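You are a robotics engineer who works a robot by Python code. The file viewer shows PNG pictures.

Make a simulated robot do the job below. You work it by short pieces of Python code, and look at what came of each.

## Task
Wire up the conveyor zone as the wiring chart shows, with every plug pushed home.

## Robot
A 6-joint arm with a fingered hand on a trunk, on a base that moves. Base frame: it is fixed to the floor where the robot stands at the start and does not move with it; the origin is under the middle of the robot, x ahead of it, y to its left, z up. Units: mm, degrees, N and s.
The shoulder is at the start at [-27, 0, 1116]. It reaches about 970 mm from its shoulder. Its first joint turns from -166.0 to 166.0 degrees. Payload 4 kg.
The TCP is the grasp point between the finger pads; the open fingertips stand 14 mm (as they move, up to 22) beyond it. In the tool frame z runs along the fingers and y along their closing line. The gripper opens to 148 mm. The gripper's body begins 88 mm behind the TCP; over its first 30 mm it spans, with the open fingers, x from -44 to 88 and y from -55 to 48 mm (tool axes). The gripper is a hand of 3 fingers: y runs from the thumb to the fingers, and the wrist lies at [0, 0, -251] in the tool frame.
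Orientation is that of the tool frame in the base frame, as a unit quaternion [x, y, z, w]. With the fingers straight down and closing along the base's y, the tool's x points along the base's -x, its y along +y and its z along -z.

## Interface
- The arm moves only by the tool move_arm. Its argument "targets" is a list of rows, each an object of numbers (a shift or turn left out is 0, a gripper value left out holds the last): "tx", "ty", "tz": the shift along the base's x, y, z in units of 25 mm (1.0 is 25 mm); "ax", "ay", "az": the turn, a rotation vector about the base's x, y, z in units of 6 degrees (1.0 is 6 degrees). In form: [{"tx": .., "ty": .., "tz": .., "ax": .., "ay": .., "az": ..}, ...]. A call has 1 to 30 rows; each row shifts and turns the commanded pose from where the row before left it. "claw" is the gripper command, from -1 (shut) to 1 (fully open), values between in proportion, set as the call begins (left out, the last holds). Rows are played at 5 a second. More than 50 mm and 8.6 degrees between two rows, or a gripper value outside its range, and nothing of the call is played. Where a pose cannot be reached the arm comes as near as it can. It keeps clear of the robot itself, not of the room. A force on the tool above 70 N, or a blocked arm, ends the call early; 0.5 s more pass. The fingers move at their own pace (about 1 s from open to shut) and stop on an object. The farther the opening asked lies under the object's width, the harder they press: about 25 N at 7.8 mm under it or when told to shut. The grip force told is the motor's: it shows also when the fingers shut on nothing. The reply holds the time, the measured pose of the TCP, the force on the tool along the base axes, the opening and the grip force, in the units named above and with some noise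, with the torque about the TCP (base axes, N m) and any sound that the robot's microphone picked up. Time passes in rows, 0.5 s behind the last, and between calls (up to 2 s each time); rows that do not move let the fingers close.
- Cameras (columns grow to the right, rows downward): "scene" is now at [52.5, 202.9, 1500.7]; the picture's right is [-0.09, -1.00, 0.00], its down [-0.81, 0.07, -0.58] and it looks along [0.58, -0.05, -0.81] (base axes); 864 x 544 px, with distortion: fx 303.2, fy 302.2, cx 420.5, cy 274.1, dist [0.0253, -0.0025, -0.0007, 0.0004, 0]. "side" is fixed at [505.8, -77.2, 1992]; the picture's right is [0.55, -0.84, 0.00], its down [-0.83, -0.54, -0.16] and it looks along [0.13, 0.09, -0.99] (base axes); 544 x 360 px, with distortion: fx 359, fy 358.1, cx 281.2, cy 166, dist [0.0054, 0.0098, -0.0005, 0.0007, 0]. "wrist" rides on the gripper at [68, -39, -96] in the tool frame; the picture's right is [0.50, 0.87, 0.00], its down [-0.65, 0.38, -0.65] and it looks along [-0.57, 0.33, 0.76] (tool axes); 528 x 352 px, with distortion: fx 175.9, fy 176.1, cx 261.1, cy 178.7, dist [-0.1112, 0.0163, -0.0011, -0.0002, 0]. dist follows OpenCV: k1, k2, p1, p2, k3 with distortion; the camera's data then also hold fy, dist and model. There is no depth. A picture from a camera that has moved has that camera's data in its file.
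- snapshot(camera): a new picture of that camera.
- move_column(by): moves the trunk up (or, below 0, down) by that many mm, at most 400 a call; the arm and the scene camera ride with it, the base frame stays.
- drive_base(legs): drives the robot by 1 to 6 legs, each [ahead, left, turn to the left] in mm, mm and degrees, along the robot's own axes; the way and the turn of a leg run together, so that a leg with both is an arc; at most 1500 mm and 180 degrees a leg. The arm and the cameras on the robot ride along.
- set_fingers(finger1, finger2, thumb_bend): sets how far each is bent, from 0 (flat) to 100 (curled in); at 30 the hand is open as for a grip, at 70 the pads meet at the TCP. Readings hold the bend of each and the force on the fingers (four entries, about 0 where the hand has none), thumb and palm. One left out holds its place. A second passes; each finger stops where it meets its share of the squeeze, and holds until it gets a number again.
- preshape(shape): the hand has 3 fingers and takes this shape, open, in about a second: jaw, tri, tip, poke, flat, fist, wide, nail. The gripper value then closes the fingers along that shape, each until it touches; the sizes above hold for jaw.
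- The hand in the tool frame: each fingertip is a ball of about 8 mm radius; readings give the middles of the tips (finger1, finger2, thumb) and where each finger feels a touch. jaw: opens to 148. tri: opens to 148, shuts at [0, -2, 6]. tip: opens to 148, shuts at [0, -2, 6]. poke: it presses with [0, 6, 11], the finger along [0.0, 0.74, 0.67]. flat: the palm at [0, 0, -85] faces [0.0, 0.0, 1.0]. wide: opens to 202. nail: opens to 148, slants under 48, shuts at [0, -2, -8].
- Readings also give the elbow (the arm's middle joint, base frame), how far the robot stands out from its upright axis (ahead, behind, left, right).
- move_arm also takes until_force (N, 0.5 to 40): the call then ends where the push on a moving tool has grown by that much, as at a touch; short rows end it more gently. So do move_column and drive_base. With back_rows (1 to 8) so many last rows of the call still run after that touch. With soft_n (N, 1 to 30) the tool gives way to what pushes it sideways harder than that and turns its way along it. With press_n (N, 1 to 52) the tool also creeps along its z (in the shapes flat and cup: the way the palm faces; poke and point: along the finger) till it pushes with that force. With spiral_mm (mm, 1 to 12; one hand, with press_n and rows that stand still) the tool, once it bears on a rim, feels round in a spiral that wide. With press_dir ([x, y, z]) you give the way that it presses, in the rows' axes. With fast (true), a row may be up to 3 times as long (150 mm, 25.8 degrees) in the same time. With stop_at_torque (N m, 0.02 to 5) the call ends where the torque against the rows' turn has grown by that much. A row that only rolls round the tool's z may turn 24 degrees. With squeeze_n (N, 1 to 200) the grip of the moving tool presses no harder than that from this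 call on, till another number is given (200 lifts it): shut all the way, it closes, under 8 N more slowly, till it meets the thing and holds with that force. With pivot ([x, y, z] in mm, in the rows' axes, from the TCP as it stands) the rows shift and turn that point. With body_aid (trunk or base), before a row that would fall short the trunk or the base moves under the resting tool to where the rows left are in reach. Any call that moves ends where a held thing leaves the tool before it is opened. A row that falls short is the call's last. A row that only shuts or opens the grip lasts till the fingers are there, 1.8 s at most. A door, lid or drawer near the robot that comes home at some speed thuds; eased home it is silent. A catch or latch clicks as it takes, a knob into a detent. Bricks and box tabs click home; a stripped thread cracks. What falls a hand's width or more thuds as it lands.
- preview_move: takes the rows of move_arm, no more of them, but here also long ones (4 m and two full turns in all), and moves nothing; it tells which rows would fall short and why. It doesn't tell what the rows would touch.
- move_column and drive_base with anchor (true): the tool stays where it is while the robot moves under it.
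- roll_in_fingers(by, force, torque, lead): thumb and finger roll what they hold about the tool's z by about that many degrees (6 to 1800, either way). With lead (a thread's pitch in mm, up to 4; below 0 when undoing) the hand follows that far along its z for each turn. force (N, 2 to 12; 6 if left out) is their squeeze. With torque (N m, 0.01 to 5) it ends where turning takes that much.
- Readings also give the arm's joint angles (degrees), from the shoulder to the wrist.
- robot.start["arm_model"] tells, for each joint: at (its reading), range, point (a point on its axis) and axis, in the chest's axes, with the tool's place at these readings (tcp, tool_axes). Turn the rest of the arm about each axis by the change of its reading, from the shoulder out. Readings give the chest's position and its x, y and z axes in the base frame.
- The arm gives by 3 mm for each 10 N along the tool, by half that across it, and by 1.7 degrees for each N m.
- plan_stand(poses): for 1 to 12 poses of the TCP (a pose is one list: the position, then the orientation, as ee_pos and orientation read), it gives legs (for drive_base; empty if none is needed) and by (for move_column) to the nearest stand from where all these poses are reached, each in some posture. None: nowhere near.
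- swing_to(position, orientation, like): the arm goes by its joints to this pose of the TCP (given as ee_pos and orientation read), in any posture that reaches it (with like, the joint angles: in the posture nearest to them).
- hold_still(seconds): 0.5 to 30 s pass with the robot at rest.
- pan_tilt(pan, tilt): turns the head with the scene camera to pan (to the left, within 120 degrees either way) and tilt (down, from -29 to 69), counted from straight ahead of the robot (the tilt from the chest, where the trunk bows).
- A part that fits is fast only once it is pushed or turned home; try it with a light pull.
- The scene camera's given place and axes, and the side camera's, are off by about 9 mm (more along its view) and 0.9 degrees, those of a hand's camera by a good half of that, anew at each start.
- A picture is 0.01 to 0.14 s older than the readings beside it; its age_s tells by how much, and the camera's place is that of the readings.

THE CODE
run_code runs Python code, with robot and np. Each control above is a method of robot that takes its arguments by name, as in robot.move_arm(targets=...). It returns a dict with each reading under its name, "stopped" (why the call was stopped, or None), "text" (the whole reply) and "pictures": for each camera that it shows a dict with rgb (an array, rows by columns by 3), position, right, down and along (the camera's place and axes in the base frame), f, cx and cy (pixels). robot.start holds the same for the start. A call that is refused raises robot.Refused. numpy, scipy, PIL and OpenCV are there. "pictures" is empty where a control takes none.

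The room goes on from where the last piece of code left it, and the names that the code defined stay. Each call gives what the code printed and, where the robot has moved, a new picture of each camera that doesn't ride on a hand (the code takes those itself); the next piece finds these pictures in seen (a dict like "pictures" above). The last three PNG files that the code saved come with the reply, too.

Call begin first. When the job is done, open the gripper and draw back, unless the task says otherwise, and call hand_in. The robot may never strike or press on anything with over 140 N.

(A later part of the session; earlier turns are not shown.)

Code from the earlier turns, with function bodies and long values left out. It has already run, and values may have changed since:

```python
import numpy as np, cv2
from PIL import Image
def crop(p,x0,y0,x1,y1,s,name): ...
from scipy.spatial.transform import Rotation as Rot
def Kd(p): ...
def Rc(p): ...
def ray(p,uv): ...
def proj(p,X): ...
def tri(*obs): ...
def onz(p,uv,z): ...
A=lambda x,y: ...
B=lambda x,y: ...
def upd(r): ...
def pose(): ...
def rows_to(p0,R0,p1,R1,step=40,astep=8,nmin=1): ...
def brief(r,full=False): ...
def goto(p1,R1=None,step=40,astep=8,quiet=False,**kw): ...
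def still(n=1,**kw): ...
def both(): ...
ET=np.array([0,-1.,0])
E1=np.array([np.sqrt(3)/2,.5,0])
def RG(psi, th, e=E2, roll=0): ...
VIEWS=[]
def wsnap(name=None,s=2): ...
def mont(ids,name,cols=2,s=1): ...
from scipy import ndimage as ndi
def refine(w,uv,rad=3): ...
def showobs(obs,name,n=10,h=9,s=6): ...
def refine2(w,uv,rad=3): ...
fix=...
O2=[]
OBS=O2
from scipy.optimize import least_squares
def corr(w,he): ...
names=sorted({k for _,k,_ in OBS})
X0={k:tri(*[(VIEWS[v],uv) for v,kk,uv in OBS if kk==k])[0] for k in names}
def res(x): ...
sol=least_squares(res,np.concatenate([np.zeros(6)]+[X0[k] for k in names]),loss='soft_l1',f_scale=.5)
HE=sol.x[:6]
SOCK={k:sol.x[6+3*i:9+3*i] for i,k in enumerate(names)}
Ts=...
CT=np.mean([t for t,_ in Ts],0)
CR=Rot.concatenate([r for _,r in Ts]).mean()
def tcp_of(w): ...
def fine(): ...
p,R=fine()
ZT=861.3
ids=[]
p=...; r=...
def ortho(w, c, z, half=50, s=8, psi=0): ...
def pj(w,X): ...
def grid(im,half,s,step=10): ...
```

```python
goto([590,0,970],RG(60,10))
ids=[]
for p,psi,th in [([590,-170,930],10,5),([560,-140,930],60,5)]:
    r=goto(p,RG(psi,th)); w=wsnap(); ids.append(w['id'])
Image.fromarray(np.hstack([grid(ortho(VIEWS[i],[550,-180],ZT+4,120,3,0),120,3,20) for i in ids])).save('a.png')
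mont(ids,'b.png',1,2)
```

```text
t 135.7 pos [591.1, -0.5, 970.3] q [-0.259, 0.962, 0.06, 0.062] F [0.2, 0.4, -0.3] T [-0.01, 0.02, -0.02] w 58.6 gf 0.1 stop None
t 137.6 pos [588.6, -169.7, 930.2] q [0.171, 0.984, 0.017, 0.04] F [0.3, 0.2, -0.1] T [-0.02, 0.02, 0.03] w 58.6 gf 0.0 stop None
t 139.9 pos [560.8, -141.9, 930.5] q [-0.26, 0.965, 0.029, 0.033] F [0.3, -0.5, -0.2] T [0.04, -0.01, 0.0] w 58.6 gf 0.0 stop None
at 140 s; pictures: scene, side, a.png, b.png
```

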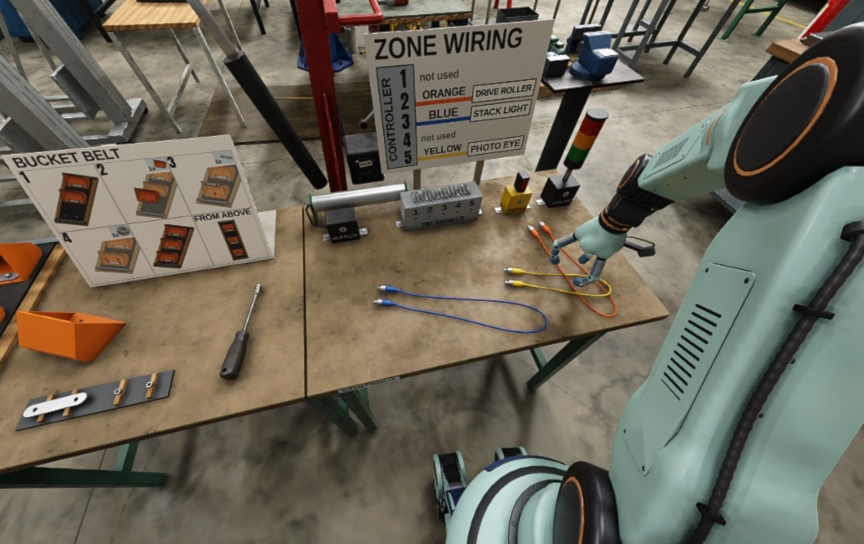

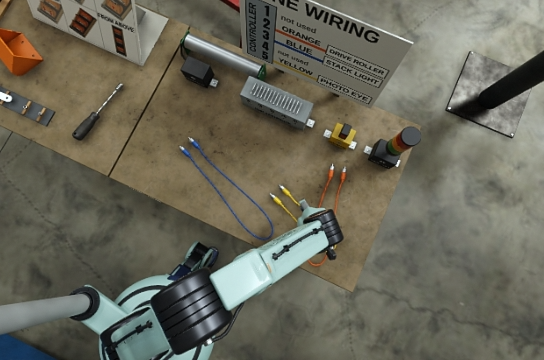

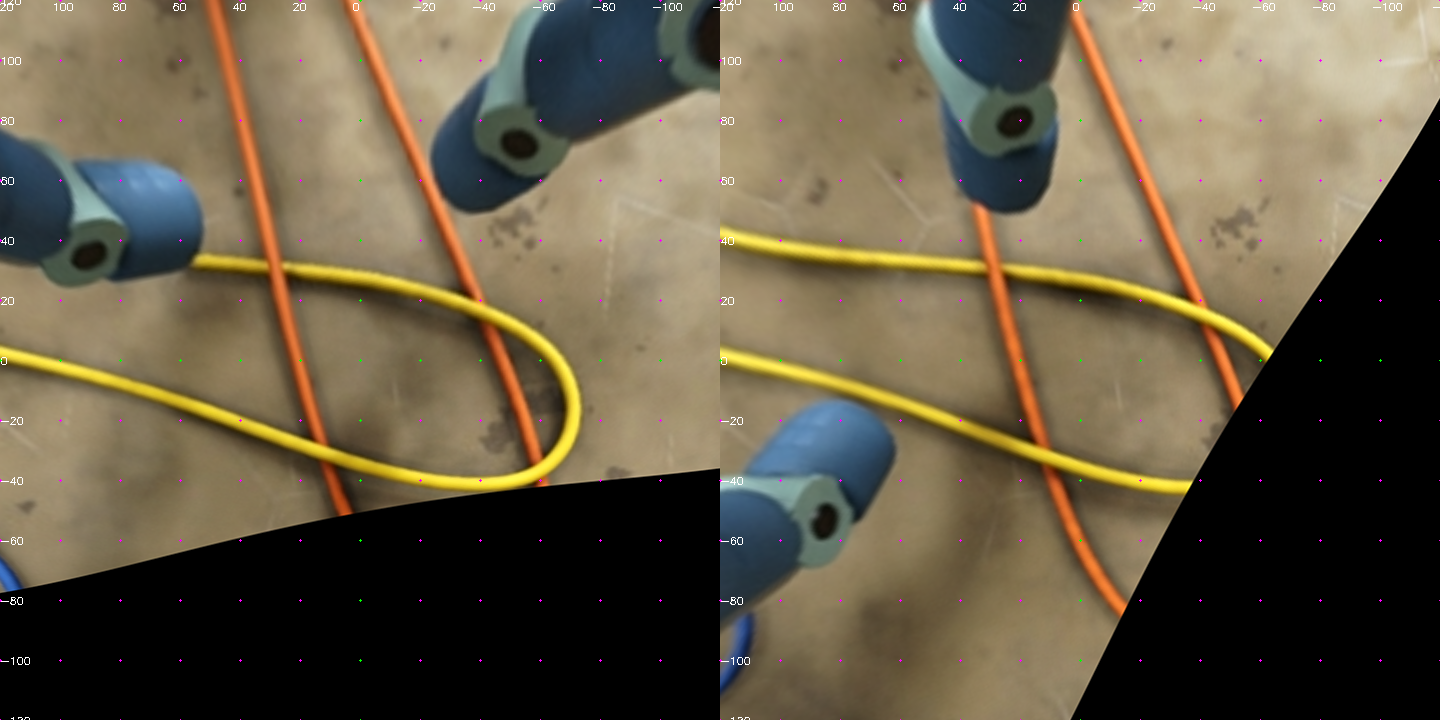

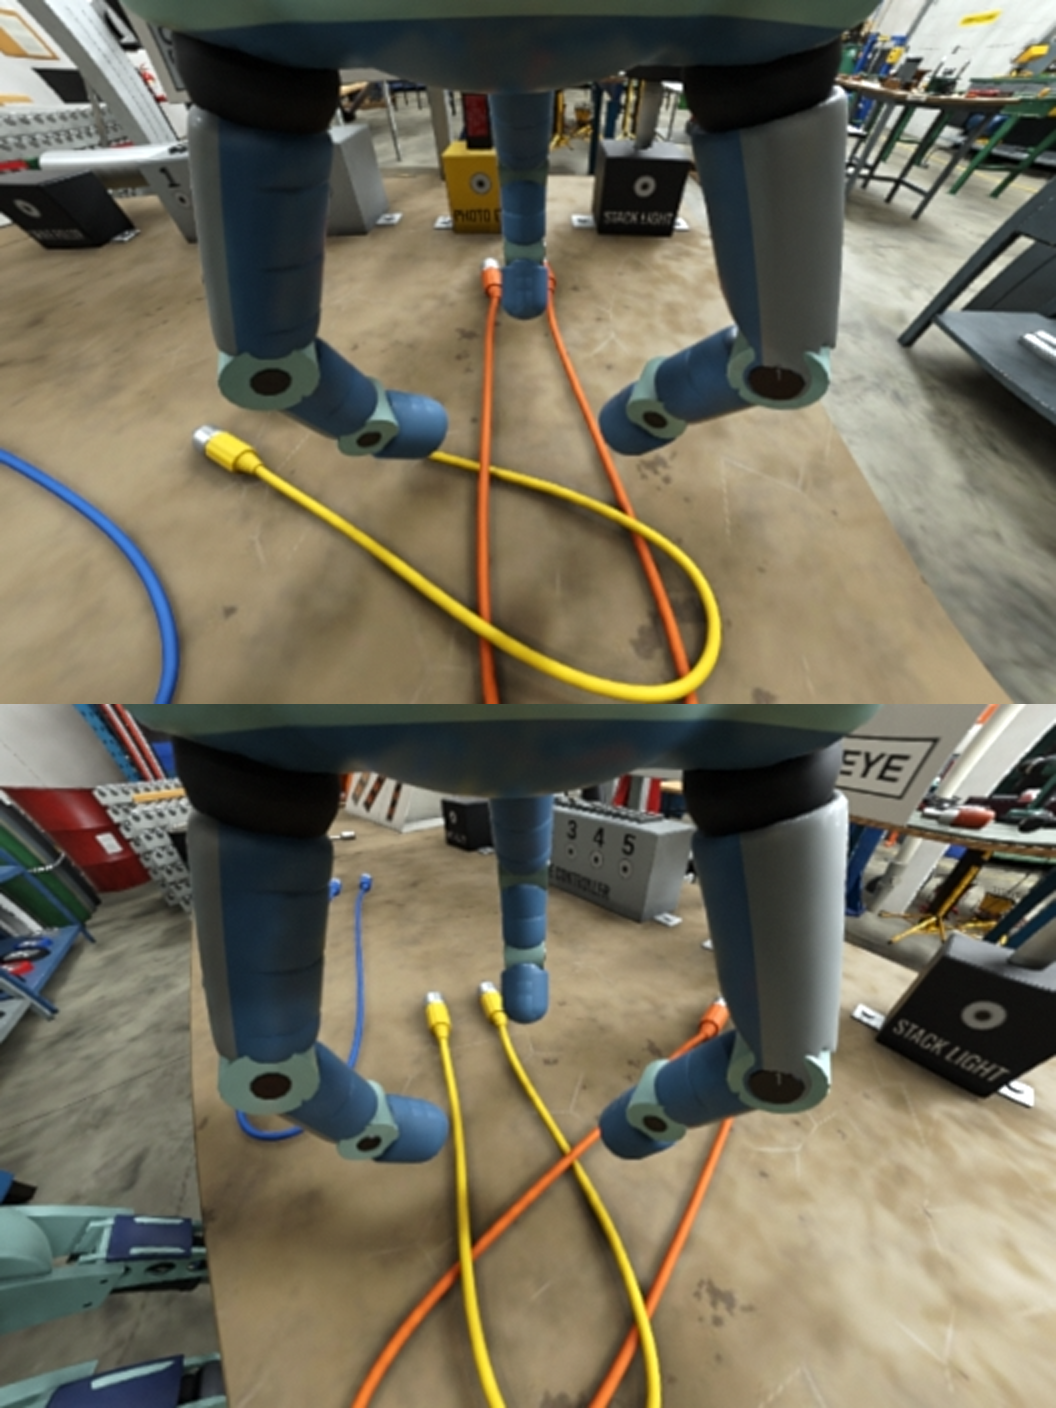

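```python
goto([600,-100,1000],RG(20,28))
r=upd(robot.set_fingers(finger1=55,finger2=50,thumb_bend=65.5)); print(r['bend'],r['fingertips'])
for i in range(3):
    r=upd(robot.set_fingers(finger2=100)); print(r['bend'],r['fingertips'],r['finger forces'])
for b in [60,64,75,75,75,60]:
    r=upd(robot.set_fingers(finger1=b)); print(b,r['bend'],r['fingertips'],r['finger forces'],r['gripper_force'])
    if b==64: w=wsnap()
def zoom(w,name,x0=150,y0=80,x1=380,y1=260,s=5,marks=()):
    im=cv2.resize(w['rgb'][y0:y1,x0:x1],None,fx=s,fy=s,interpolation=cv2.INTER_CUBIC)
    for m in marks:
        cv2.circle(im,(int(round((m[0]-x0+.5)*s-.5)),int(round((m[1]-y0+.5)*s-.5))),1,(255,0,255),-1)
    im=np.ascontiguousarray(im[::-1,::-1])
    if name: Image.fromarray(im).save(name)
    return im
def ballmarks(w,he=None,rad=8):
    p,R=tcp_of(w); c=corr(w,HE if he is None else he); out=[]
    for t in w['tips']:
        X=p+R.apply(t); v=X-c['position'];v/=np.linalg.norm(v);a=np.cross(v,[0,0,1]);a/=np.linalg.norm(a);b=np.cross(v,a)
        an=np.linspace(0,2*np.pi,24)[:,None]; out+=list(pj(c,X+rad*(np.cos(an)*a+np.sin(an)*b)))
    return out
_=zoom(w,'a.png',120,80,410,260,4,ballmarks(w))
```

```text
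t 141.9 pos [598.5, -98.2, 998.9] q [0.086, 0.967, 0.101, 0.219] F [0.5, -0.4, -0.1] T [-0.01, 0.01, 0.01] w 58.6 gf 0.0 stop None
[55.0, 50.0, 65.0] [[31.7, 18.1, 5.7], [-38.2, 22.4, 6.3], [0.0, -16.5, 6.3]]
[55.0, 78.0, 65.0] [[31.7, 18.1, 5.7], [0.3, -0.2, -10.0], [0.0, -16.5, 6.3]] [0.0, 0.0, 0.0, 0.0, 0.0, 0.0]
[55.0, 99.0, 66.0] [[31.7, 18.1, 5.7], [17.8, -11.7, -42.6], [-0.5, -12.5, 3.4]] [0.0, 0.1, 0.0, 0.1, 0.1, 0.0]
[55.0, 100.0, 66.0] [[31.7, 18.1, 5.7], [18.0, -9.6, -46.1], [0.5, -10.1, -0.8]] [0.1, 0.0, 0.0, 0.1, 0.0, 0.1]
60 [60.0, 100.0, 66.0] [[23.2, 13.8, 6.5], [18.0, -9.6, -46.1], [0.5, -10.1, -0.8]] [0.0, 0.0, 0.1, 0.0, 0.0, 0.0] 0.0
64 [64.0, 100.0, 66.0] [[16.7, 10.1, 5.9], [18.0, -9.6, -46.1], [0.5, -10.1, -0.8]] [0.1, 0.0, 0.0, 0.0, 0.0, 0.0] 0.1
75 [73.0, 100.0, 66.0] [[2.7, 1.6, 2.3], [18.0, -9.6, -46.1], [0.5, -9.6, -0.2]] [0.0, 0.1, 0.1, 0.1, 0.0, 0.0] 0.1
75 [73.0, 100.0, 66.0] [[2.7, 1.6, 2.3], [18.0, -9.6, -46.1], [0.5, -9.6, -0.2]] [0.0, 0.0, 0.0, 0.1, 0.0, 0.0] 0.1
75 [73.0, 100.0, 66.0] [[2.7, 1.6, 2.3], [18.0, -9.6, -46.1], [0.5, -9.6, -0.2]] [0.0, 0.0, 0.0, 0.0, 0.1, 0.1] 0.0
60 [61.0, 100.0, 66.0] [[21.0, 13.0, 4.7], [18.0, -9.6, -46.1], [-0.2, -9.1, -1.1]] [0.0, 0.0, 0.1, 0.1, 0.1, 0.0] 0.0
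at 152 s; pictures: scene, side, a.png
```

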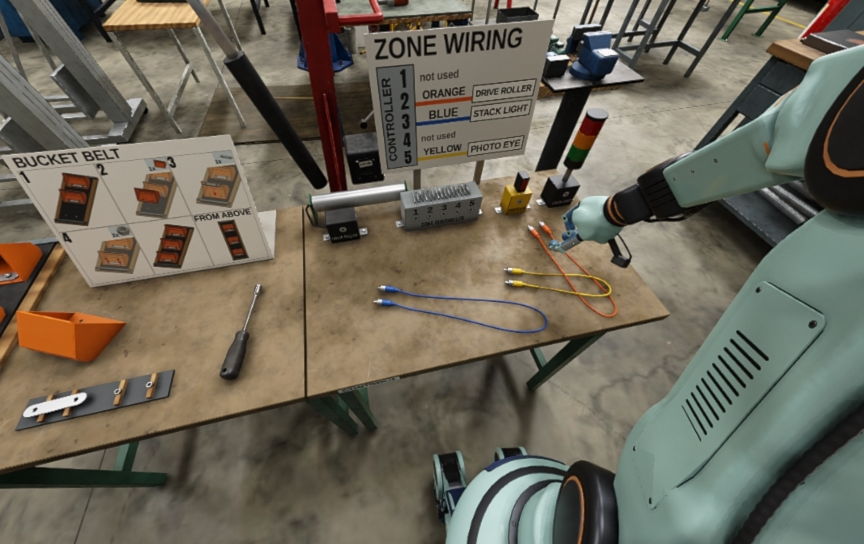

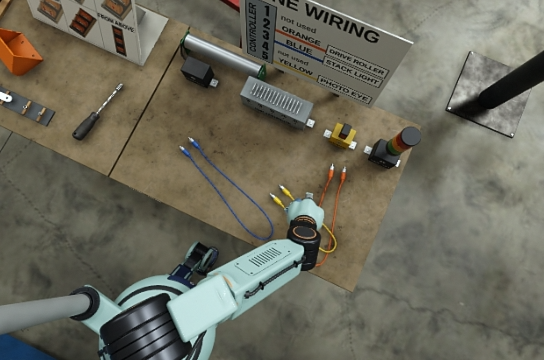

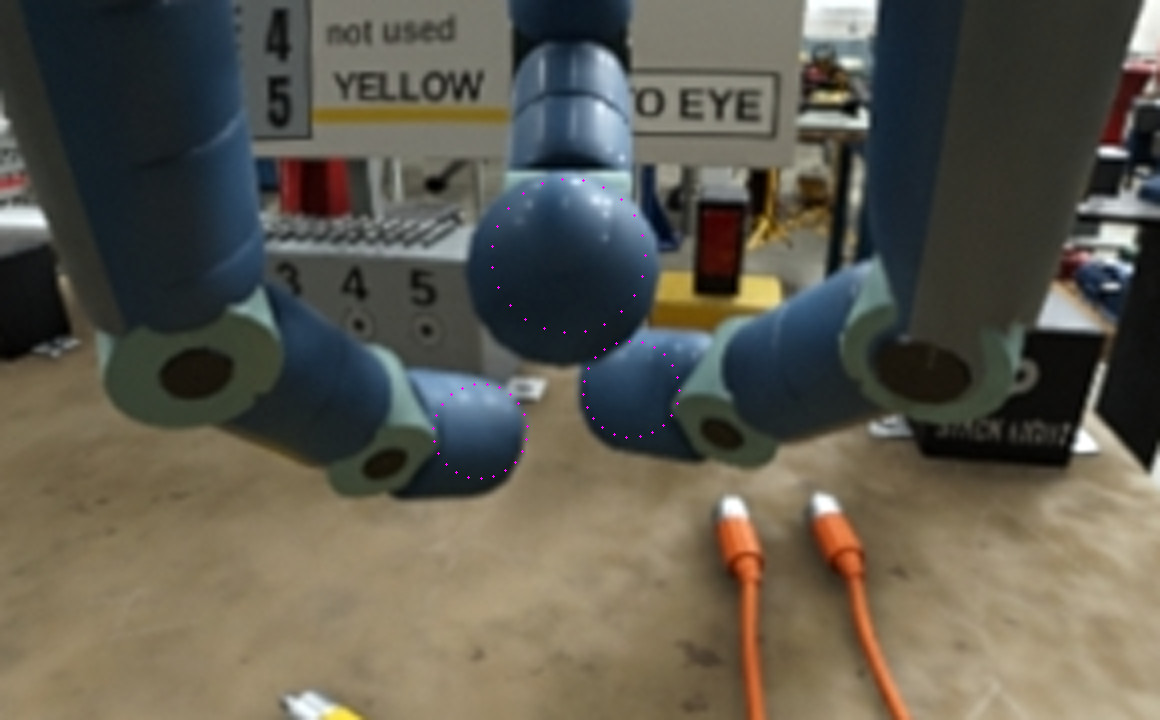

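```python
def unz(x,y,x0,y0,x1,y1,s): return np.array([x1-1-((x+.5)/s-.5),y1-1-((y+.5)/s-.5)])
def tool_ray(w,uv):
    p,R=tcp_of(w); o,v=ray(corr(w,HE),uv); return R.inv().apply(o-p),R.inv().apply(v)
def hub(w,uv,e,off):
    o,v=tool_ray(w,uv); n=np.cross([0,0,1],e); n=n*np.sign(n@o); t=(off-o@n)/(v@n); X=o+t*v; return round(X@e,1),round(X[2],1)
for off in (9,11):
    print([hub(w,unz(x,y,120,80,410,260,4),e,off) for (x,y),e in [((385,463),E1),((197,372),E1),((722,433),ET),((925,372),ET)]])
r=upd(robot.preshape(shape='tip')); r=upd(robot.preshape(shape='tip'));print(r['bend'],r['fingertips'])
r=still(5,claw=-0.78);print(r['bend'],r['fingertips'])
r=upd(robot.set_fingers(finger1=55)); print(r['bend'],r['fingertips'])
for i in range(4):
    r=upd(robot.set_fingers(finger2=100)); print(r['bend'],r['fingertips'],r['finger forces'])
for b in [60,64]:
    r=upd(robot.set_fingers(finger1=b)); print(b,r['bend'],r['fingertips'],r['finger forces'],r['gripper_force'])
```

```text
[(np.float64(35.9), np.float64(-12.1)), (np.float64(49.1), np.float64(-42.1)), (np.float64(28.2), np.float64(-13.4)), (np.float64(46.9), np.float64(-40.2))]
[(np.float64(35.9), np.float64(-15.2)), (np.float64(48.6), np.float64(-44.1)), (np.float64(28.5), np.float64(-16.5)), (np.float64(46.6), np.float64(-42.3))]
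[30.0, 30.0, 30.0] [[70.4, 41.2, 6.2], [-71.5, 41.5, 5.8], [0.0, -81.8, 5.4]]
[66.0, 66.0, 65.0] [[14.0, 7.7, 5.9], [-13.7, 7.4, 6.7], [-0.3, -16.7, 6.1]]
[56.0, 66.0, 65.0] [[29.9, 17.1, 6.2], [-13.7, 7.4, 6.7], [-0.3, -16.7, 6.1]]
[55.0, 90.0, 66.0] [[30.0, 17.7, 6.1], [18.2, -9.7, -24.9], [-0.3, -16.7, 6.1]] [0.0, 0.1, 0.0, 0.1, 0.0, 0.0]
[55.0, 99.0, 35.0] [[30.0, 17.7, 6.1], [18.3, -11.3, -42.9], [-0.3, -16.7, 6.1]] [0.0, 0.0, 0.0, 0.0, 0.0, 0.0]
[55.0, 100.0, 35.0] [[30.0, 17.7, 6.1], [18.0, -11.1, -45.1], [-0.3, -16.7, 6.1]] [0.0, 0.0, 0.1, 0.0, 0.0, 0.0]
[55.0, 100.0, 35.0] [[30.0, 17.7, 6.1], [18.0, -11.1, -45.1], [-0.3, -16.7, 6.1]] [0.1, 0.0, 0.1, 0.0, 0.0, 0.0]
60 [60.0, 100.0, 35.0] [[22.9, 13.3, 6.6], [18.0, -11.1, -45.1], [-0.3, -16.7, 6.1]] [0.1, 0.0, 0.1, 0.1, 0.0, 0.0] 0.1
64 [64.0, 100.0, 35.0] [[17.6, 9.5, 5.6], [18.0, -11.1, -45.1], [-0.3, -16.7, 6.1]] [0.0, 0.0, 0.0, 0.1, 0.0, 0.0] 0.0
at 164 s; pictures: scene, side
```

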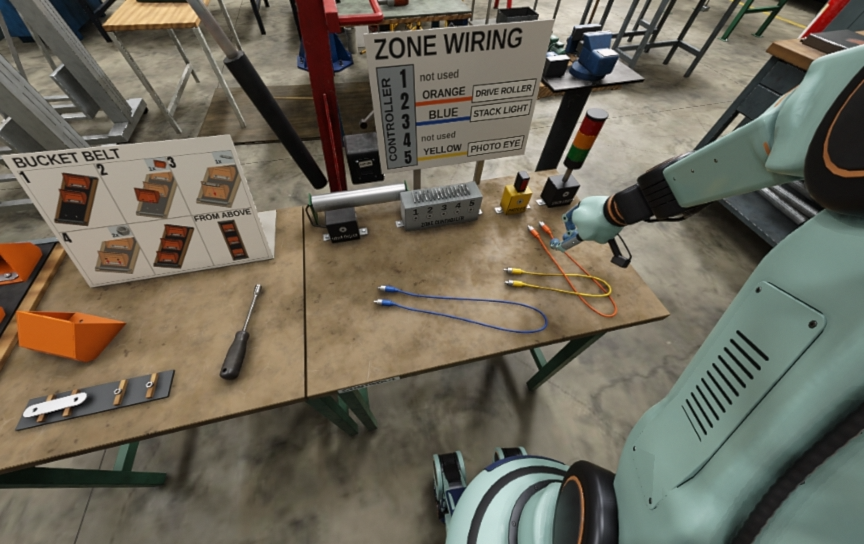

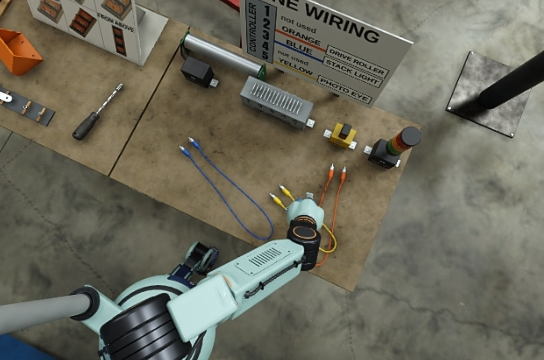

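```python
DIM=dict(R=7.25,pin=8.5,nut=11.5,body=23.,rel=10.,rp=2.25,r1=4.6,r2=3.0)
def axv(psi,el=0):
    return np.array([np.cos(np.radians(psi))*np.cos(np.radians(el)),np.sin(np.radians(psi))*np.cos(np.radians(el)),np.sin(np.radians(el))])
def rings(C,a,D=DIM):
    # C: middle of coloured body
    u=np.cross(a,[0,0,1]);u/=np.linalg.norm(u);v=np.cross(u,a);an=np.linspace(0,2*np.pi,48,endpoint=False)[:,None];c=np.cos(an)*u+np.sin(an)*v
    h=D['body']/2; rg=lambda s,r:C+s*a+r*c
    return dict(pin=np.vstack([rg(h+D['nut'],D['rp']),rg(h+D['nut']+D['pin']-1.5,D['rp']),rg(h+D['nut']+D['pin'],1.)]),nut=np.vstack([rg(h,D['R']),rg(h+D['nut'],D['R'])]),body=np.vstack([rg(-h,D['R']),rg(h,D['R'])]),rel=np.vstack([rg(-h,D['r1']),rg(-h-D['rel'],D['r2'])]))
def overlay(w,plugs,s=6,half=45,extra=(),D=DIM,ctr=None):
    c=corr(w,HE); m=pj(c,plugs[0][0])[0] if ctr is None else ctr
    M=np.array([[-s,0,(half+m[0])*s],[0,-s,(half+m[1])*s]]); im=cv2.warpAffine(w['rgb'],M,(2*half*s,2*half*s),flags=cv2.INTER_CUBIC)
    T=lambda uv:((uv@M[:,:2].T+M[:,2])*16).astype(np.int32)
    o=im.copy()
    for C,a in plugs:
        for k,X in rings(np.array(C,float),a,D).items():
            cv2.polylines(o,[cv2.convexHull(T(pj(c,X)))],True,(0,255,0),1,cv2.LINE_AA,4)
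    for X in extra:
        for q in T(pj(c,X)): cv2.circle(o,tuple(int(t) for t in q),24,(255,0,255),-1,cv2.LINE_AA,4)
    return cv2.addWeighted(im,.4,o,.6,0)
def colscore(rgb,col):
    f=rgb.astype(float)+6; r,g,b=f[...,0],f[...,1],f[...,2]
    if col=='orange': return np.clip(((r-g)/(r+g)-0.16)/0.18,0,1)
    if col=='yellow': return np.clip(((g-b)/(g+b)-0.25)/0.3,0,1)
    if col=='blue': return np.clip(((b-r)/(b+r)-0.05)/0.35,0,1)
def render(c,C,a,box,D=DIM,ss=6):
    x0,y0,x1,y1=box; im=np.zeros(((y1-y0)*ss,(x1-x0)*ss),np.uint8); rg=rings(C,a,D)
    order=['nut','body','rel'] if (c['position']-C)@a<D['body']/2 else ['rel','body','nut']
    for k in order:
        uv=((pj(c,rg[k])-[x0,y0]+.5)*ss-.5)*16
        cv2.fillConvexPoly(im,cv2.convexHull(uv.astype(np.int32)),0 if k=='nut' else 255,cv2.LINE_AA,4)
    return cv2.GaussianBlur(cv2.resize(im.astype(np.float32)/255,(x1-x0,y1-y0),interpolation=cv2.INTER_AREA),(0,0),.6)
def prep(w,C,a,col):
    c=corr(w,HE); rg=rings(C,a); uv=pj(c,np.vstack([rg['nut'],rg['body'],rg['rel']]))
    box=[int(max(0,uv[:,0].min()-7)),int(max(0,uv[:,1].min()-7)),int(min(528,uv[:,0].max()+8)),int(min(352,uv[:,1].max()+8))]
    sc=colscore(w['rgb'],col)[box[1]:box[3],box[0]:box[2]]
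    m=np.zeros(sc.shape,np.uint8); cv2.fillConvexPoly(m,cv2.convexHull((pj(c,np.vstack([rg['nut'],rg['body'],rg['rel']-a*0]))-box[:2]).astype(np.int32)),1)
    m=cv2.dilate(m,np.ones((9,9),np.uint8))
    # leave out the cord behind the relief
    e=pj(c,np.array([C-a*19,C-a*40]))-box[:2]; d=(e[1]-e[0])/np.linalg.norm(e[1]-e[0]); yy,xx=np.mgrid[:sc.shape[0],:sc.shape[1]]
    m[((xx-e[0,0])*d[0]+(yy-e[0,1])*d[1])>0]=0
    return c,box,sc,m>0
def fit_table(ws,xy,psi,col,freez=False,it=3):
    x=np.array([xy[0],xy[1],psi,ZT+7.25],float)
    for _ in range(it):
        pp=[prep(w,np.array([x[0],x[1],x[3]]),axv(x[2]),col) for w in ws]; xb=x.copy()
        def f(d):
            y=xb+(d-100); z=y[3] if freez else xb[3]
            return np.concatenate([(render(c,np.array([y[0],y[1],z]),axv(y[2]),b)-sc)[m] for c,b,sc,m in pp]+[[(d[3]-100)*.01]])
        so=least_squares(f,np.full(4,100.),diff_step=.004,max_nfev=25); x=xb+so.x-100
        if not freez:x[3]=xb[3]
    return np.array([x[0],x[1],x[3]]),x[2],np.sqrt(np.mean(so.fun**2))
f=axv(80);l=axv(170); y1=np.array([580,-20,0])+f*-4.5+l*-18.5
C,psi,e=fit_table([VIEWS[i] for i in (18,19,20)],y1,78,'yellow',True);print(C,psi,e)
Image.fromarray(np.hstack([overlay(VIEWS[i],[(C,axv(psi))],5,50) for i in (18,19,20)])).save('a.png')
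goto([740,-110,925],RG(20,22)); w=wsnap('w.png')
Image.fromarray(grid(ortho(w,[730,-130],ZT+7.25,60,7,20),60,7)).save('b.png')
```

```text
[596.838 -28.98  867.263] 77.534165920476 0.21084349584954756
t 165.6 pos [739.4, -109.3, 925.8] q [0.084, 0.978, 0.082, 0.172] F [0.9, -0.7, 0.7] T [0.01, -0.03, 0.02] w 15.7 gf 0.1 stop None
at 166 s; pictures: scene, side, a.png, w.png, b.png
```

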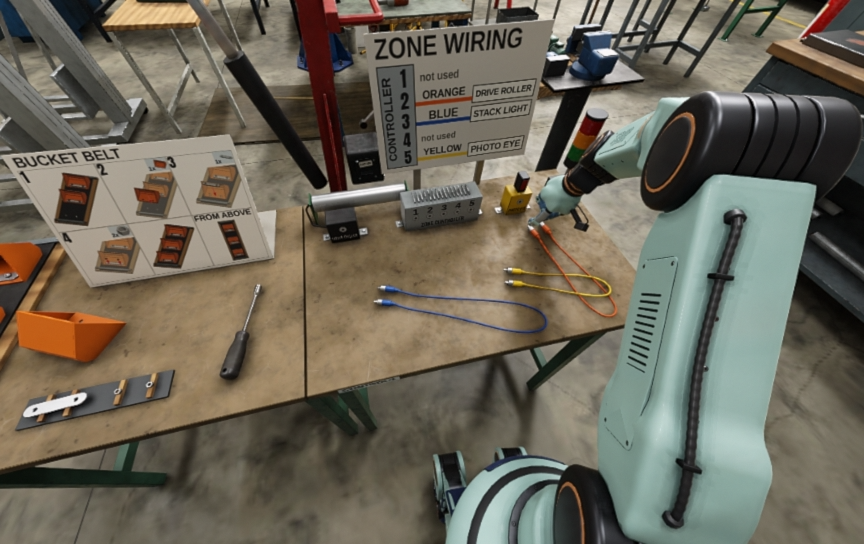

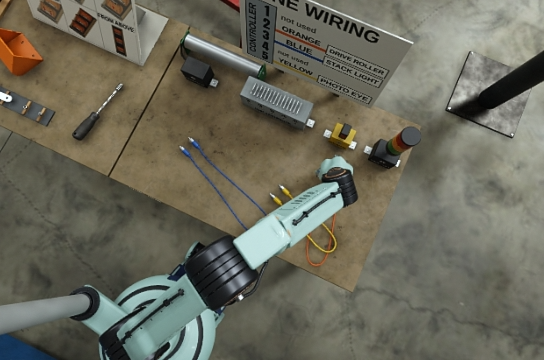

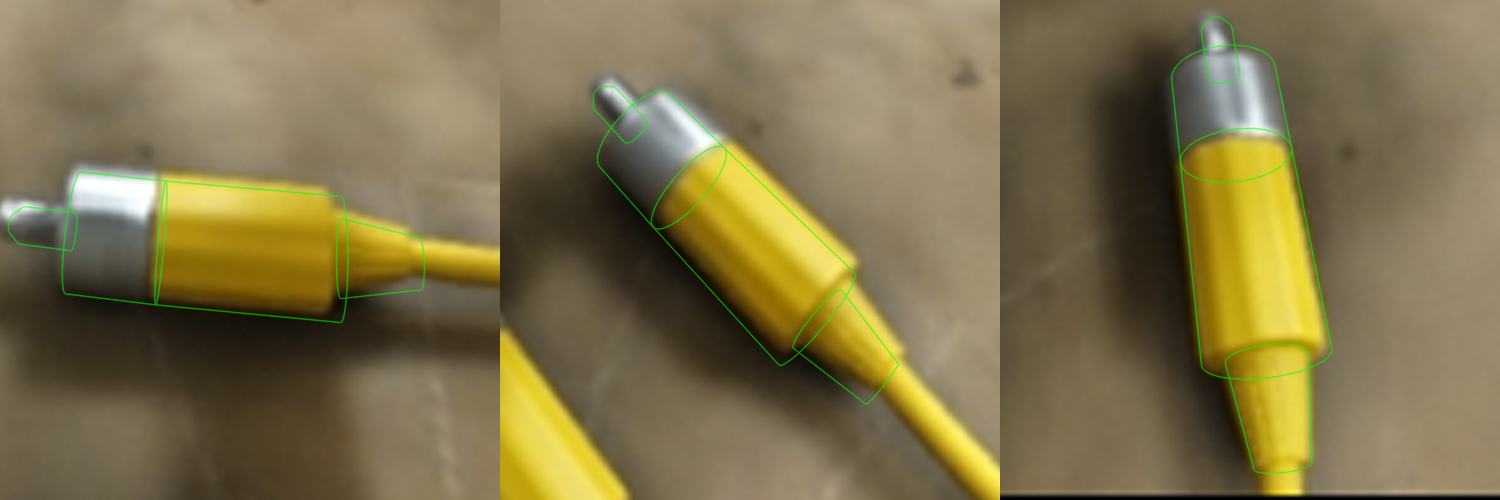

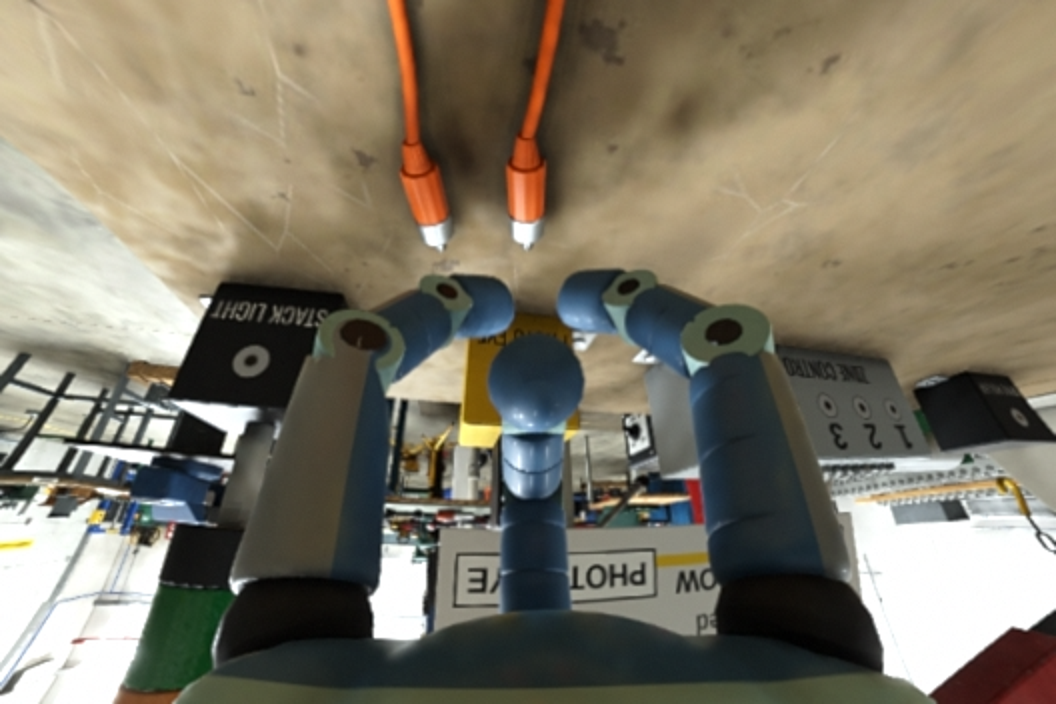

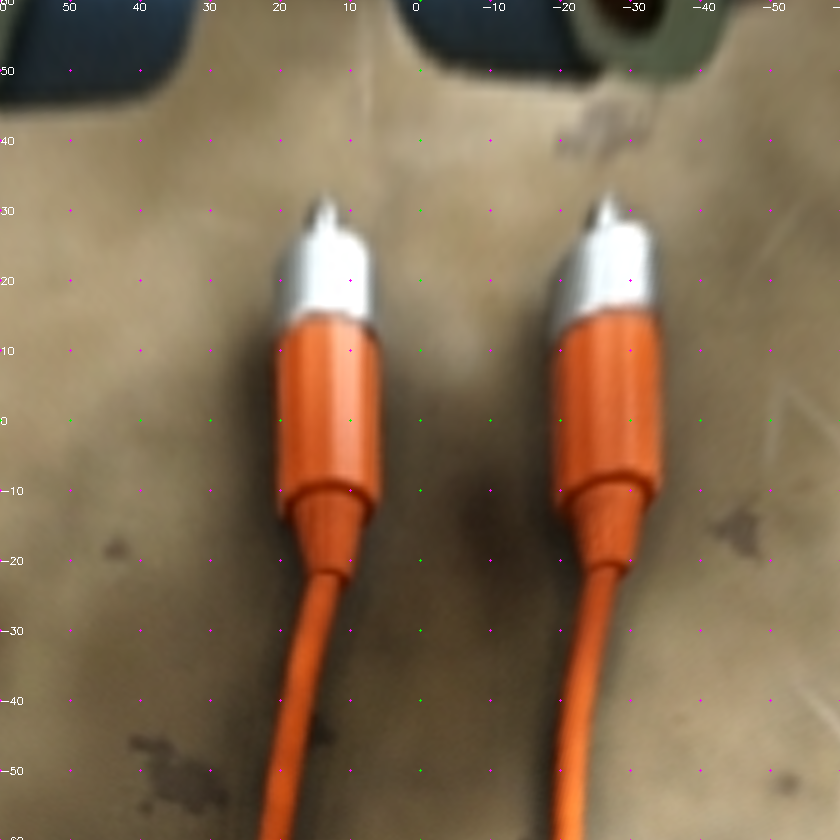

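```python
def colscore(rgb,col):
    f=rgb.astype(float); r,g,b=f[...,0],f[...,1],f[...,2]
    if col=='orange': return np.clip((r-1.3*g-8)/45,0,1)
    if col=='yellow': return np.clip((g-1.25*b-20)/60,0,1)
    if col=='blue': return np.clip((b-r-2)/50,0,1)
DIM.update(body=22.,nut=11.,pin=10.,R=7.3,r1=4.8,r2=2.9)
C,psi,e=fit_table([VIEWS[i] for i in (18,19,20)],C,78,'yellow',True);print(C,psi,e)
Image.fromarray(np.hstack([overlay(VIEWS[i],[(C,axv(psi))],5,50) for i in (18,19,20)])).save('a.png')
o1=np.array([730,-130,0])+axv(20)*0+axv(110)*13
C,psi,e=fit_table([w],o1,20,'orange');print(C,psi,e)
C2,psi2,e=fit_table([w,VIEWS[12],VIEWS[11],VIEWS[9]],o1,20,'orange',True);print(C2,psi2,e)
Image.fromarray(np.hstack([overlay(v,[(C2,axv(psi2))],7,35) for v in (w,VIEWS[12],VIEWS[11])])).save('b.png')
```

```text
[597.31  -28.904 868.817] 77.23529794899605 0.1693050985098702
[ 723.247 -118.459  868.55 ] 21.09457987927341 0.1591527092488746
[ 725.563 -117.488  864.919] 21.868363327478505 0.136925006180918
at 166 s; pictures: a.png, b.png
```

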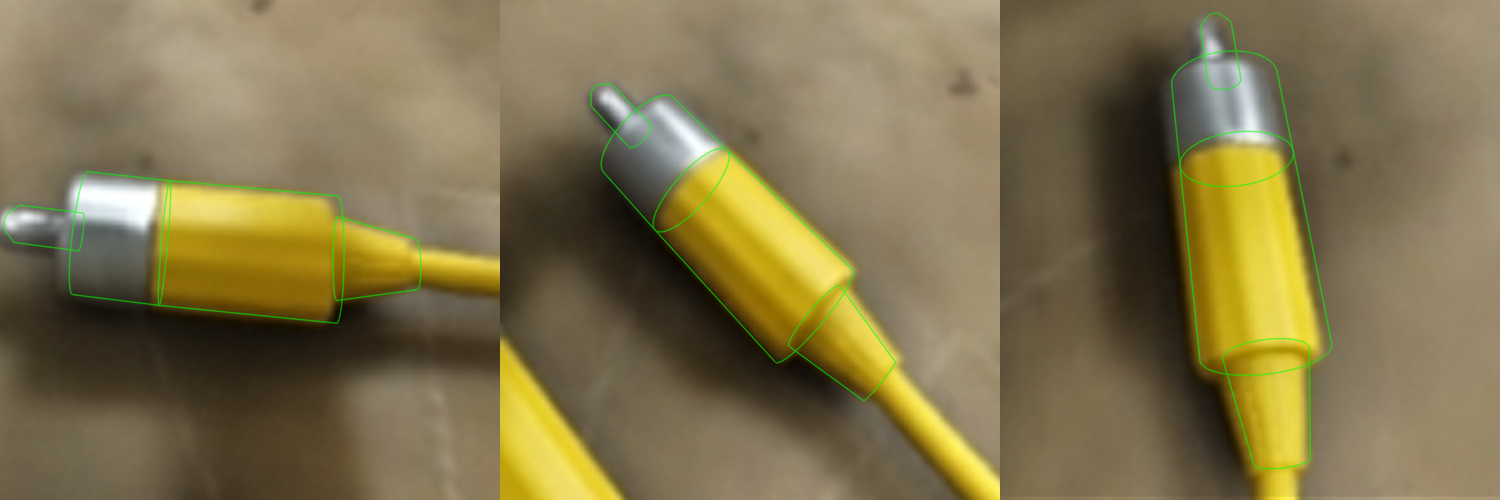

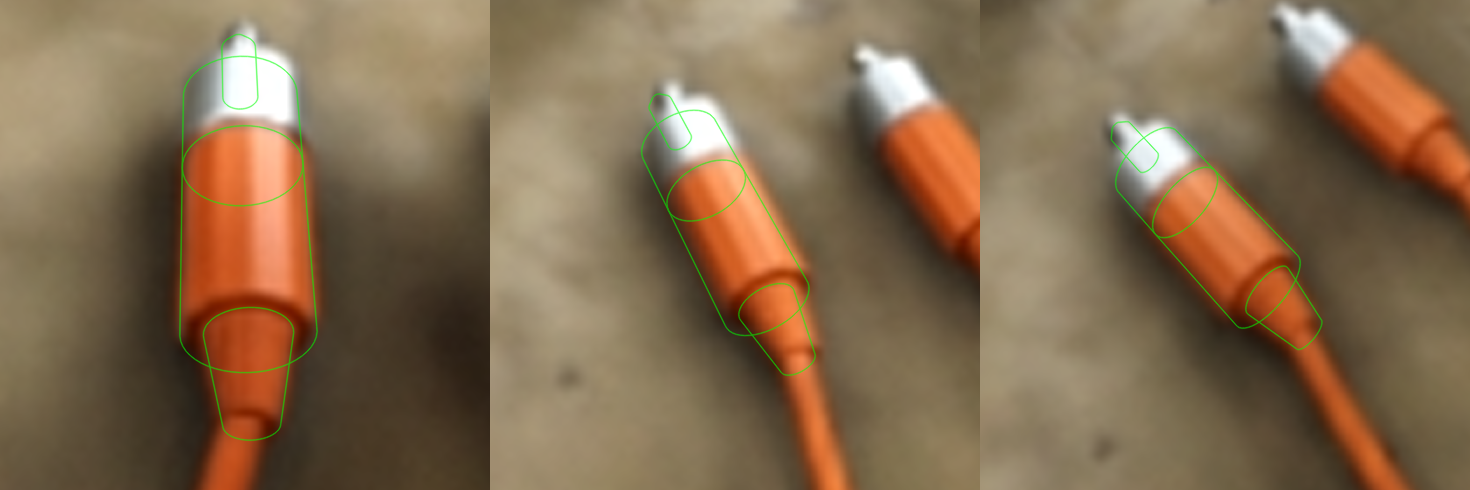

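```python
import itertools
use=[i for i in range(len(VIEWS)) if i not in (13,14,15,16,17)]
sx=0.6; gx=np.arange(440,800,sx); gy=np.arange(-300,470,sx); GX,GY=np.meshgrid(gx,gy); GP=np.c_[GX.ravel(),GY.ravel(),np.full(GX.size,ZT)]
OR={}
for i in use:
    w=VIEWS[i];c=corr(w,HE); Xc=(GP-c['position'])@Rc(c); uv=pj(c,GP); d=np.linalg.norm(Xc,axis=1)
    ok=(Xc[:,2]>0.42*d)&(uv[:,0]>4)&(uv[:,0]<523)&(uv[:,1]>3)&(uv[:,1]<240)&(d<330)&((c['position'][2]-ZT)/d>.45)
    f=w['rgb'].astype(float); r_,g_,b_=f[...,0]+1,f[...,1]+1,f[...,2]+1
    tab=((r_/g_>1.03)&(r_/g_<1.33)&(g_/b_>1.08)&(g_/b_<1.6)).astype(np.uint8); tab=cv2.erode(cv2.morphologyEx(tab,cv2.MORPH_CLOSE,np.ones((3,3))),np.ones((5,5)))
    u=uv[:,0].reshape(GX.shape).astype(np.float32);v=uv[:,1].reshape(GX.shape).astype(np.float32)
    im=np.log(cv2.remap(f.mean(2).astype(np.float32),u,v,cv2.INTER_CUBIC).clip(5,300)); m=ok.reshape(GX.shape)&(cv2.remap(tab,u,v,cv2.INTER_NEAREST)>0)
    OR[i]=(cv2.GaussianBlur(im,(0,0),1.5)-cv2.GaussianBlur(im,(0,0),6),cv2.erode(m.astype(np.uint8),np.ones((45,45)))>0)
MT=[];h=18;sr=6
for i,j in itertools.combinations(use,2):
    m=OR[i][1]&OR[j][1]; m[:30]=0;m[-30:]=0;m[:,:30]=0;m[:,-30:]=0
    ys,xs=np.nonzero(m[::30,::30])
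    for y,x in zip(ys*30,xs*30):
        t=OR[i][0][y-h:y+h+1,x-h:x+h+1]
        if np.linalg.eigvalsh(np.cov(np.array(np.gradient(t)).reshape(2,-1)))[0]<4e-6: continue
        cc=cv2.matchTemplate(OR[j][0][y-h-sr:y+h+sr+1,x-h-sr:x+h+sr+1],t,cv2.TM_CCOEFF_NORMED)
        b,a=np.unravel_index(cc.argmax(),cc.shape)
        if cc[b,a]<.85 or min(a,b)==0 or max(a,b)==2*sr: continue
        da=.5*(cc[b,a-1]-cc[b,a+1])/(cc[b,a-1]-2*cc[b,a]+cc[b,a+1]); db=.5*(cc[b-1,a]-cc[b+1,a])/(cc[b-1,a]-2*cc[b,a]+cc[b+1,a])
        X1=np.array([gx[x],gy[y],ZT]);X2=X1+[(a+da-sr)*sx,(b+db-sr)*sx,0]
        MT.append((i,j,pj(corr(VIEWS[i],HE),X1)[0],pj(corr(VIEWS[j],HE),X2)[0],X2-X1))
print(len(MT),np.sqrt(np.mean([m[4]@m[4] for m in MT])))
from collections import Counter; print(Counter([m[0] for m in MT]+[m[1] for m in MT]))
```

```text
code20:11: RuntimeWarning: overflow encountered in cast
  u=uv[:,0].reshape(GX.shape).astype(np.float32);v=uv[:,1].reshape(GX.shape).astype(np.float32)
3164 1.5547442378510732
Counter({1: 566, 0: 501, 2: 497, 9: 428, 12: 427, 7: 361, 23: 349, 3: 347, 8: 326, 22: 255, 11: 251, 5: 244, 6: 239, 19: 235, 10: 234, 4: 230, 21: 229, 24: 212, 18: 208, 20: 189})
at 166 s; pictures: none, as the robot has not moved
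```

```python
I=np.array([m[0] for m in MT]);J=np.array([m[1] for m in MT]);U1=np.array([m[2] for m in MT]);U2=np.array([m[3] for m in MT])
K0,d0=Kd(VIEWS[0])
def norm(uv,K,d):
    xd=(uv[:,0]-K[0,2])/K[0,0];yd=(uv[:,1]-K[1,2])/K[1,1];x=xd.copy();y=yd.copy()
    for _ in range(25):
        r2=x*x+y*y;k=1+d[0]*r2+d[1]*r2*r2
        x=(xd-2*d[2]*x*y-d[3]*(r2+2*x*x))/k;y=(yd-d[2]*(r2+2*y*y)-2*d[3]*x*y)/k
    return np.c_[x,y,np.ones(len(x))]
NV=len(VIEWS);RV=np.array([Rc(w) for w in VIEWS]);PV=np.array([w['position'] for w in VIEWS])
OV=np.array([o[0] for o in OBS]);OK_=np.array([names.index(o[1]) for o in OBS]);OU=np.array([o[2] for o in OBS])
def res2(x,intr,pv):
    he=x[:6];z=x[6];K=K0.copy();d=d0.copy();ii=x[7:13]*intr
    K[0,0]+=ii[0];K[1,1]+=ii[1];K[0,2]+=ii[2];K[1,2]+=ii[3];d[0]+=ii[4]/100;d[1]+=ii[5]/100
    Xs=x[13:37].reshape(-1,3)
    R=RV@Rot.from_rotvec(np.radians(he[3:])).as_matrix();Pp=PV+RV@he[:3];ex=[]
    if pv:
        e=x[37:].reshape(NV,6);R=Rot.from_rotvec(np.radians(e[:,3:])).as_matrix()@R;Pp=Pp+e[:,:3];ex=[(e/[.6,.6,.6,.12,.12,.12]).ravel()*.5]
    def hit(i,u):
        v=np.einsum('nij,nj->ni',R[i],norm(u,K,d));return Pp[i]+v*((z-Pp[i,2])/v[:,2])[:,None]
    a=(hit(I,U1)-hit(J,U2))[:,:2].ravel()*.6
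    Xc=np.einsum('nji,nj->ni',R[OV],Xs[OK_]-Pp[OV]);n=norm(OU,K,d)
    b=((Xc[:,:2]/Xc[:,2:]-n[:,:2])*176/np.linalg.norm(n,axis=1)[:,None]).ravel()*2.5
    return np.concatenate([a,b,[(z-ZT)/1],x[7:13]/10,he[:3]/20]+ex)
for intr,pv in [(0,0),(1,0),(0,1),(1,1)]:
    x0=np.concatenate([HE,[ZT],np.zeros(6)]+[SOCK[k] for k in names]+([np.zeros(NV*6)] if pv else []))
    so=least_squares(res2,x0,args=(intr,pv),loss='soft_l1',f_scale=.4,max_nfev=15)
    print(intr,pv,'cost',round(so.cost,1),'med',np.median(abs(so.fun[:2*len(I)]))/.6,'he',so.x[:7],'intr',so.x[7:13]); print('   z',so.x[13:37].reshape(-1,3)[:,2],'n',so.x[13:37].reshape(-1,3)@axv(8.15))
    if pv: print('   pose sd',so.x[37:].reshape(NV,6)[use].std(0))
    globals()[f'so{intr}{pv}']=so
```

```text
0 0 cost 542.7 med 0.5454837597561664 he [ -2.297   2.423   2.714   0.336  -0.355   0.217 859.062] intr [ 0.  0.  0. -0. -0.  0.]
   z [910.241 908.797 909.091 908.641 908.751 909.547 909.66  909.474] n [791.047 790.726 791.157 791.99  792.261 791.34  791.28  792.884]
1 0 cost 504.4 med 0.5175593985458242 he [ -3.455   1.35    3.841   0.793  -0.492   0.215 859.007] intr [-0.222 -0.116 -1.339 -2.022 -0.217  0.09 ]
   z [910.147 908.6   909.182 908.804 908.723 909.117 909.448 909.722] n [791.208 791.131 790.871 791.722 792.162 791.885 791.539 792.968]
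0 1 cost 41.9 med 0.09946749024929247 he [ -2.274   4.293   1.34    0.382  -0.304   0.319 861.028] intr [-0.  0. -0.  0. -0.  0.]
   z [911.281 911.155 911.084 911.069 911.033 911.121 911.112 911.239] n [791.454 790.609 791.052 791.206 791.28  791.253 791.356 791.905]
   pose sd [0.455 0.437 0.561 0.065 0.064 0.063]
1 1 cost 38.6 med 0.09482988804955994 he [ -2.763   4.534   1.632   0.397  -0.387   0.267 861.017] intr [ 0.071 -0.237 -0.717  0.003 -0.028  0.004]
   z [911.236 911.04  911.163 911.099 911.086 911.146 911.149 911.51 ] n [792.128 790.544 791.082 791.38  791.495 791.591 791.719 792.226]
   pose sd [0.445 0.411 0.438 0.06  0.048 0.047]
at 166 s; pictures: none, as the robot has not moved
```

```python
HE=so01.x[:6].copy(); ZT=float(so01.x[6]); SOCK={k:so01.x[13+3*i:16+3*i].copy() for i,k in enumerate(names)}; print(SOCK)
EE=so01.x[37:].reshape(NV,6)
for i in use: VIEWS[i]['e']=EE[i]
def corr(w,he=None):
    if w.get('done'): return w
    he=HE if he is None else he
    R=Rc(w); R2=R@Rot.from_rotvec(np.radians(he[3:6])).as_matrix(); p=np.array(w['position'])+R@he[:3]
    if 'e' in w: R2=Rot.from_rotvec(np.radians(w['e'][3:])).as_matrix()@R2; p=p+w['e'][:3]
    q=dict(w); q['position']=p; q['right'],q['down'],q['along']=R2.T; q['done']=True; return q
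# true camera in the tool frame, from all views
L=[]
for i in use:
    w=VIEWS[i];c=corr(w);R=Rot.from_quat(w['q']); L.append((R.inv().apply(c['position']-w['ee']),R.inv()*Rot.from_matrix(Rc(c))))
print(np.mean([l[0] for l in L],0),np.std([l[0] for l in L],0), CT+CR.apply(HE[:3]))
CT2=CT+CR.apply(HE[:3]); CR2=CR*Rot.from_rotvec(np.radians(HE[3:]))
def tcp_of(w):
    c=corr(w);R=Rot.from_matrix(Rc(c))*CR2.inv(); return np.array(c['position'])-R.apply(CT2),R
GP[:,2]=ZT
def orthoview(w,dmax=330,smin=.4):
    c=corr(w); Xc=(GP-c['position'])@Rc(c); d=np.linalg.norm(Xc,axis=1); sel=(Xc[:,2]>0.42*d)&(d<dmax); uv=np.full((len(GP),2),-5.); uv[sel]=pj(c,GP[sel]); sn=(c['position'][2]-ZT)/d
    ok=sel&(uv[:,0]>4)&(uv[:,0]<523)&(uv[:,1]>3)&(uv[:,1]<240)&(sn>smin)
    f=w['rgb'].astype(float); r_,g_,b_=f[...,0]+1,f[...,1]+1,f[...,2]+1
    tab=((r_/g_>1.03)&(r_/g_<1.33)&(g_/b_>1.08)&(g_/b_<1.6)).astype(np.uint8); tab=cv2.erode(cv2.morphologyEx(tab,cv2.MORPH_CLOSE,np.ones((3,3))),np.ones((5,5)))
    u=uv[:,0].reshape(GX.shape).astype(np.float32);v=uv[:,1].reshape(GX.shape).astype(np.float32)
    im=np.log(cv2.remap(f.mean(2).astype(np.float32),u,v,cv2.INTER_CUBIC).clip(5,300)); m=ok.reshape(GX.shape)&(cv2.remap(tab,u,v,cv2.INTER_NEAREST)>0)
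    return cv2.GaussianBlur(im,(0,0),1.5)-cv2.GaussianBlur(im,(0,0),6),m,((sn/d*100)**3).reshape(GX.shape)
ACC=np.zeros(GX.shape);WS=np.zeros(GX.shape)
def addmap(w):
    global ACC,WS,MAP
    im,m,wt=orthoview(w); m=cv2.GaussianBlur(cv2.erode(m.astype(np.uint8),np.ones((21,21))).astype(np.float32),(0,0),3)
    ACC+=im*m*wt;WS+=m*wt; MAP=(ACC/(WS+1e-4)).astype(np.float32)
for i in use: addmap(VIEWS[i])
Image.fromarray(np.clip(128+MAP.T[::-1,::-1]*1200,0,255).astype(np.uint8)).save('a.png')
C2,psi2,e=fit_table([VIEWS[-1],VIEWS[12],VIEWS[11],VIEWS[9]],o1,20,'orange',True);print(C2,psi2,e)
Image.fromarray(np.hstack([overlay(v,[(C2,axv(psi2))],7,35) for v in (VIEWS[-1],VIEWS[12],VIEWS[11])])).save('b.png')
C,psi,e=fit_table([VIEWS[i] for i in (18,19,20)],y1,78,'yellow',True);print(C,psi,e)
Image.fromarray(np.hstack([overlay(VIEWS[i],[(C,axv(psi))],5,50) for i in (18,19,20)])).save('c.png')
```

```text
{'eye': array([812.   , -87.08 , 911.281]), 'roller': array([738.776, 418.259, 911.155]), 's1': array([767.618, 219.986, 911.084]), 's2': array([773.453, 180.329, 911.069]), 's3': array([779.213, 140.636, 911.033]), 's4': array([784.856, 101.037, 911.121]), 's5': array([790.634,  61.424, 911.112]), 'stack': array([ 833.014, -230.633,  911.239])}
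[ 62.263 -38.838 -97.974] [0.694 0.584 0.741] [ 62.32  -38.617 -98.016]
[ 724.914 -117.96   866.951] 21.835583101552828 0.12830554728076507
[597.985 -29.591 868.09 ] 77.68319559299704 0.08256457146651726
at 166 s; pictures: a.png, b.png, c.png
```

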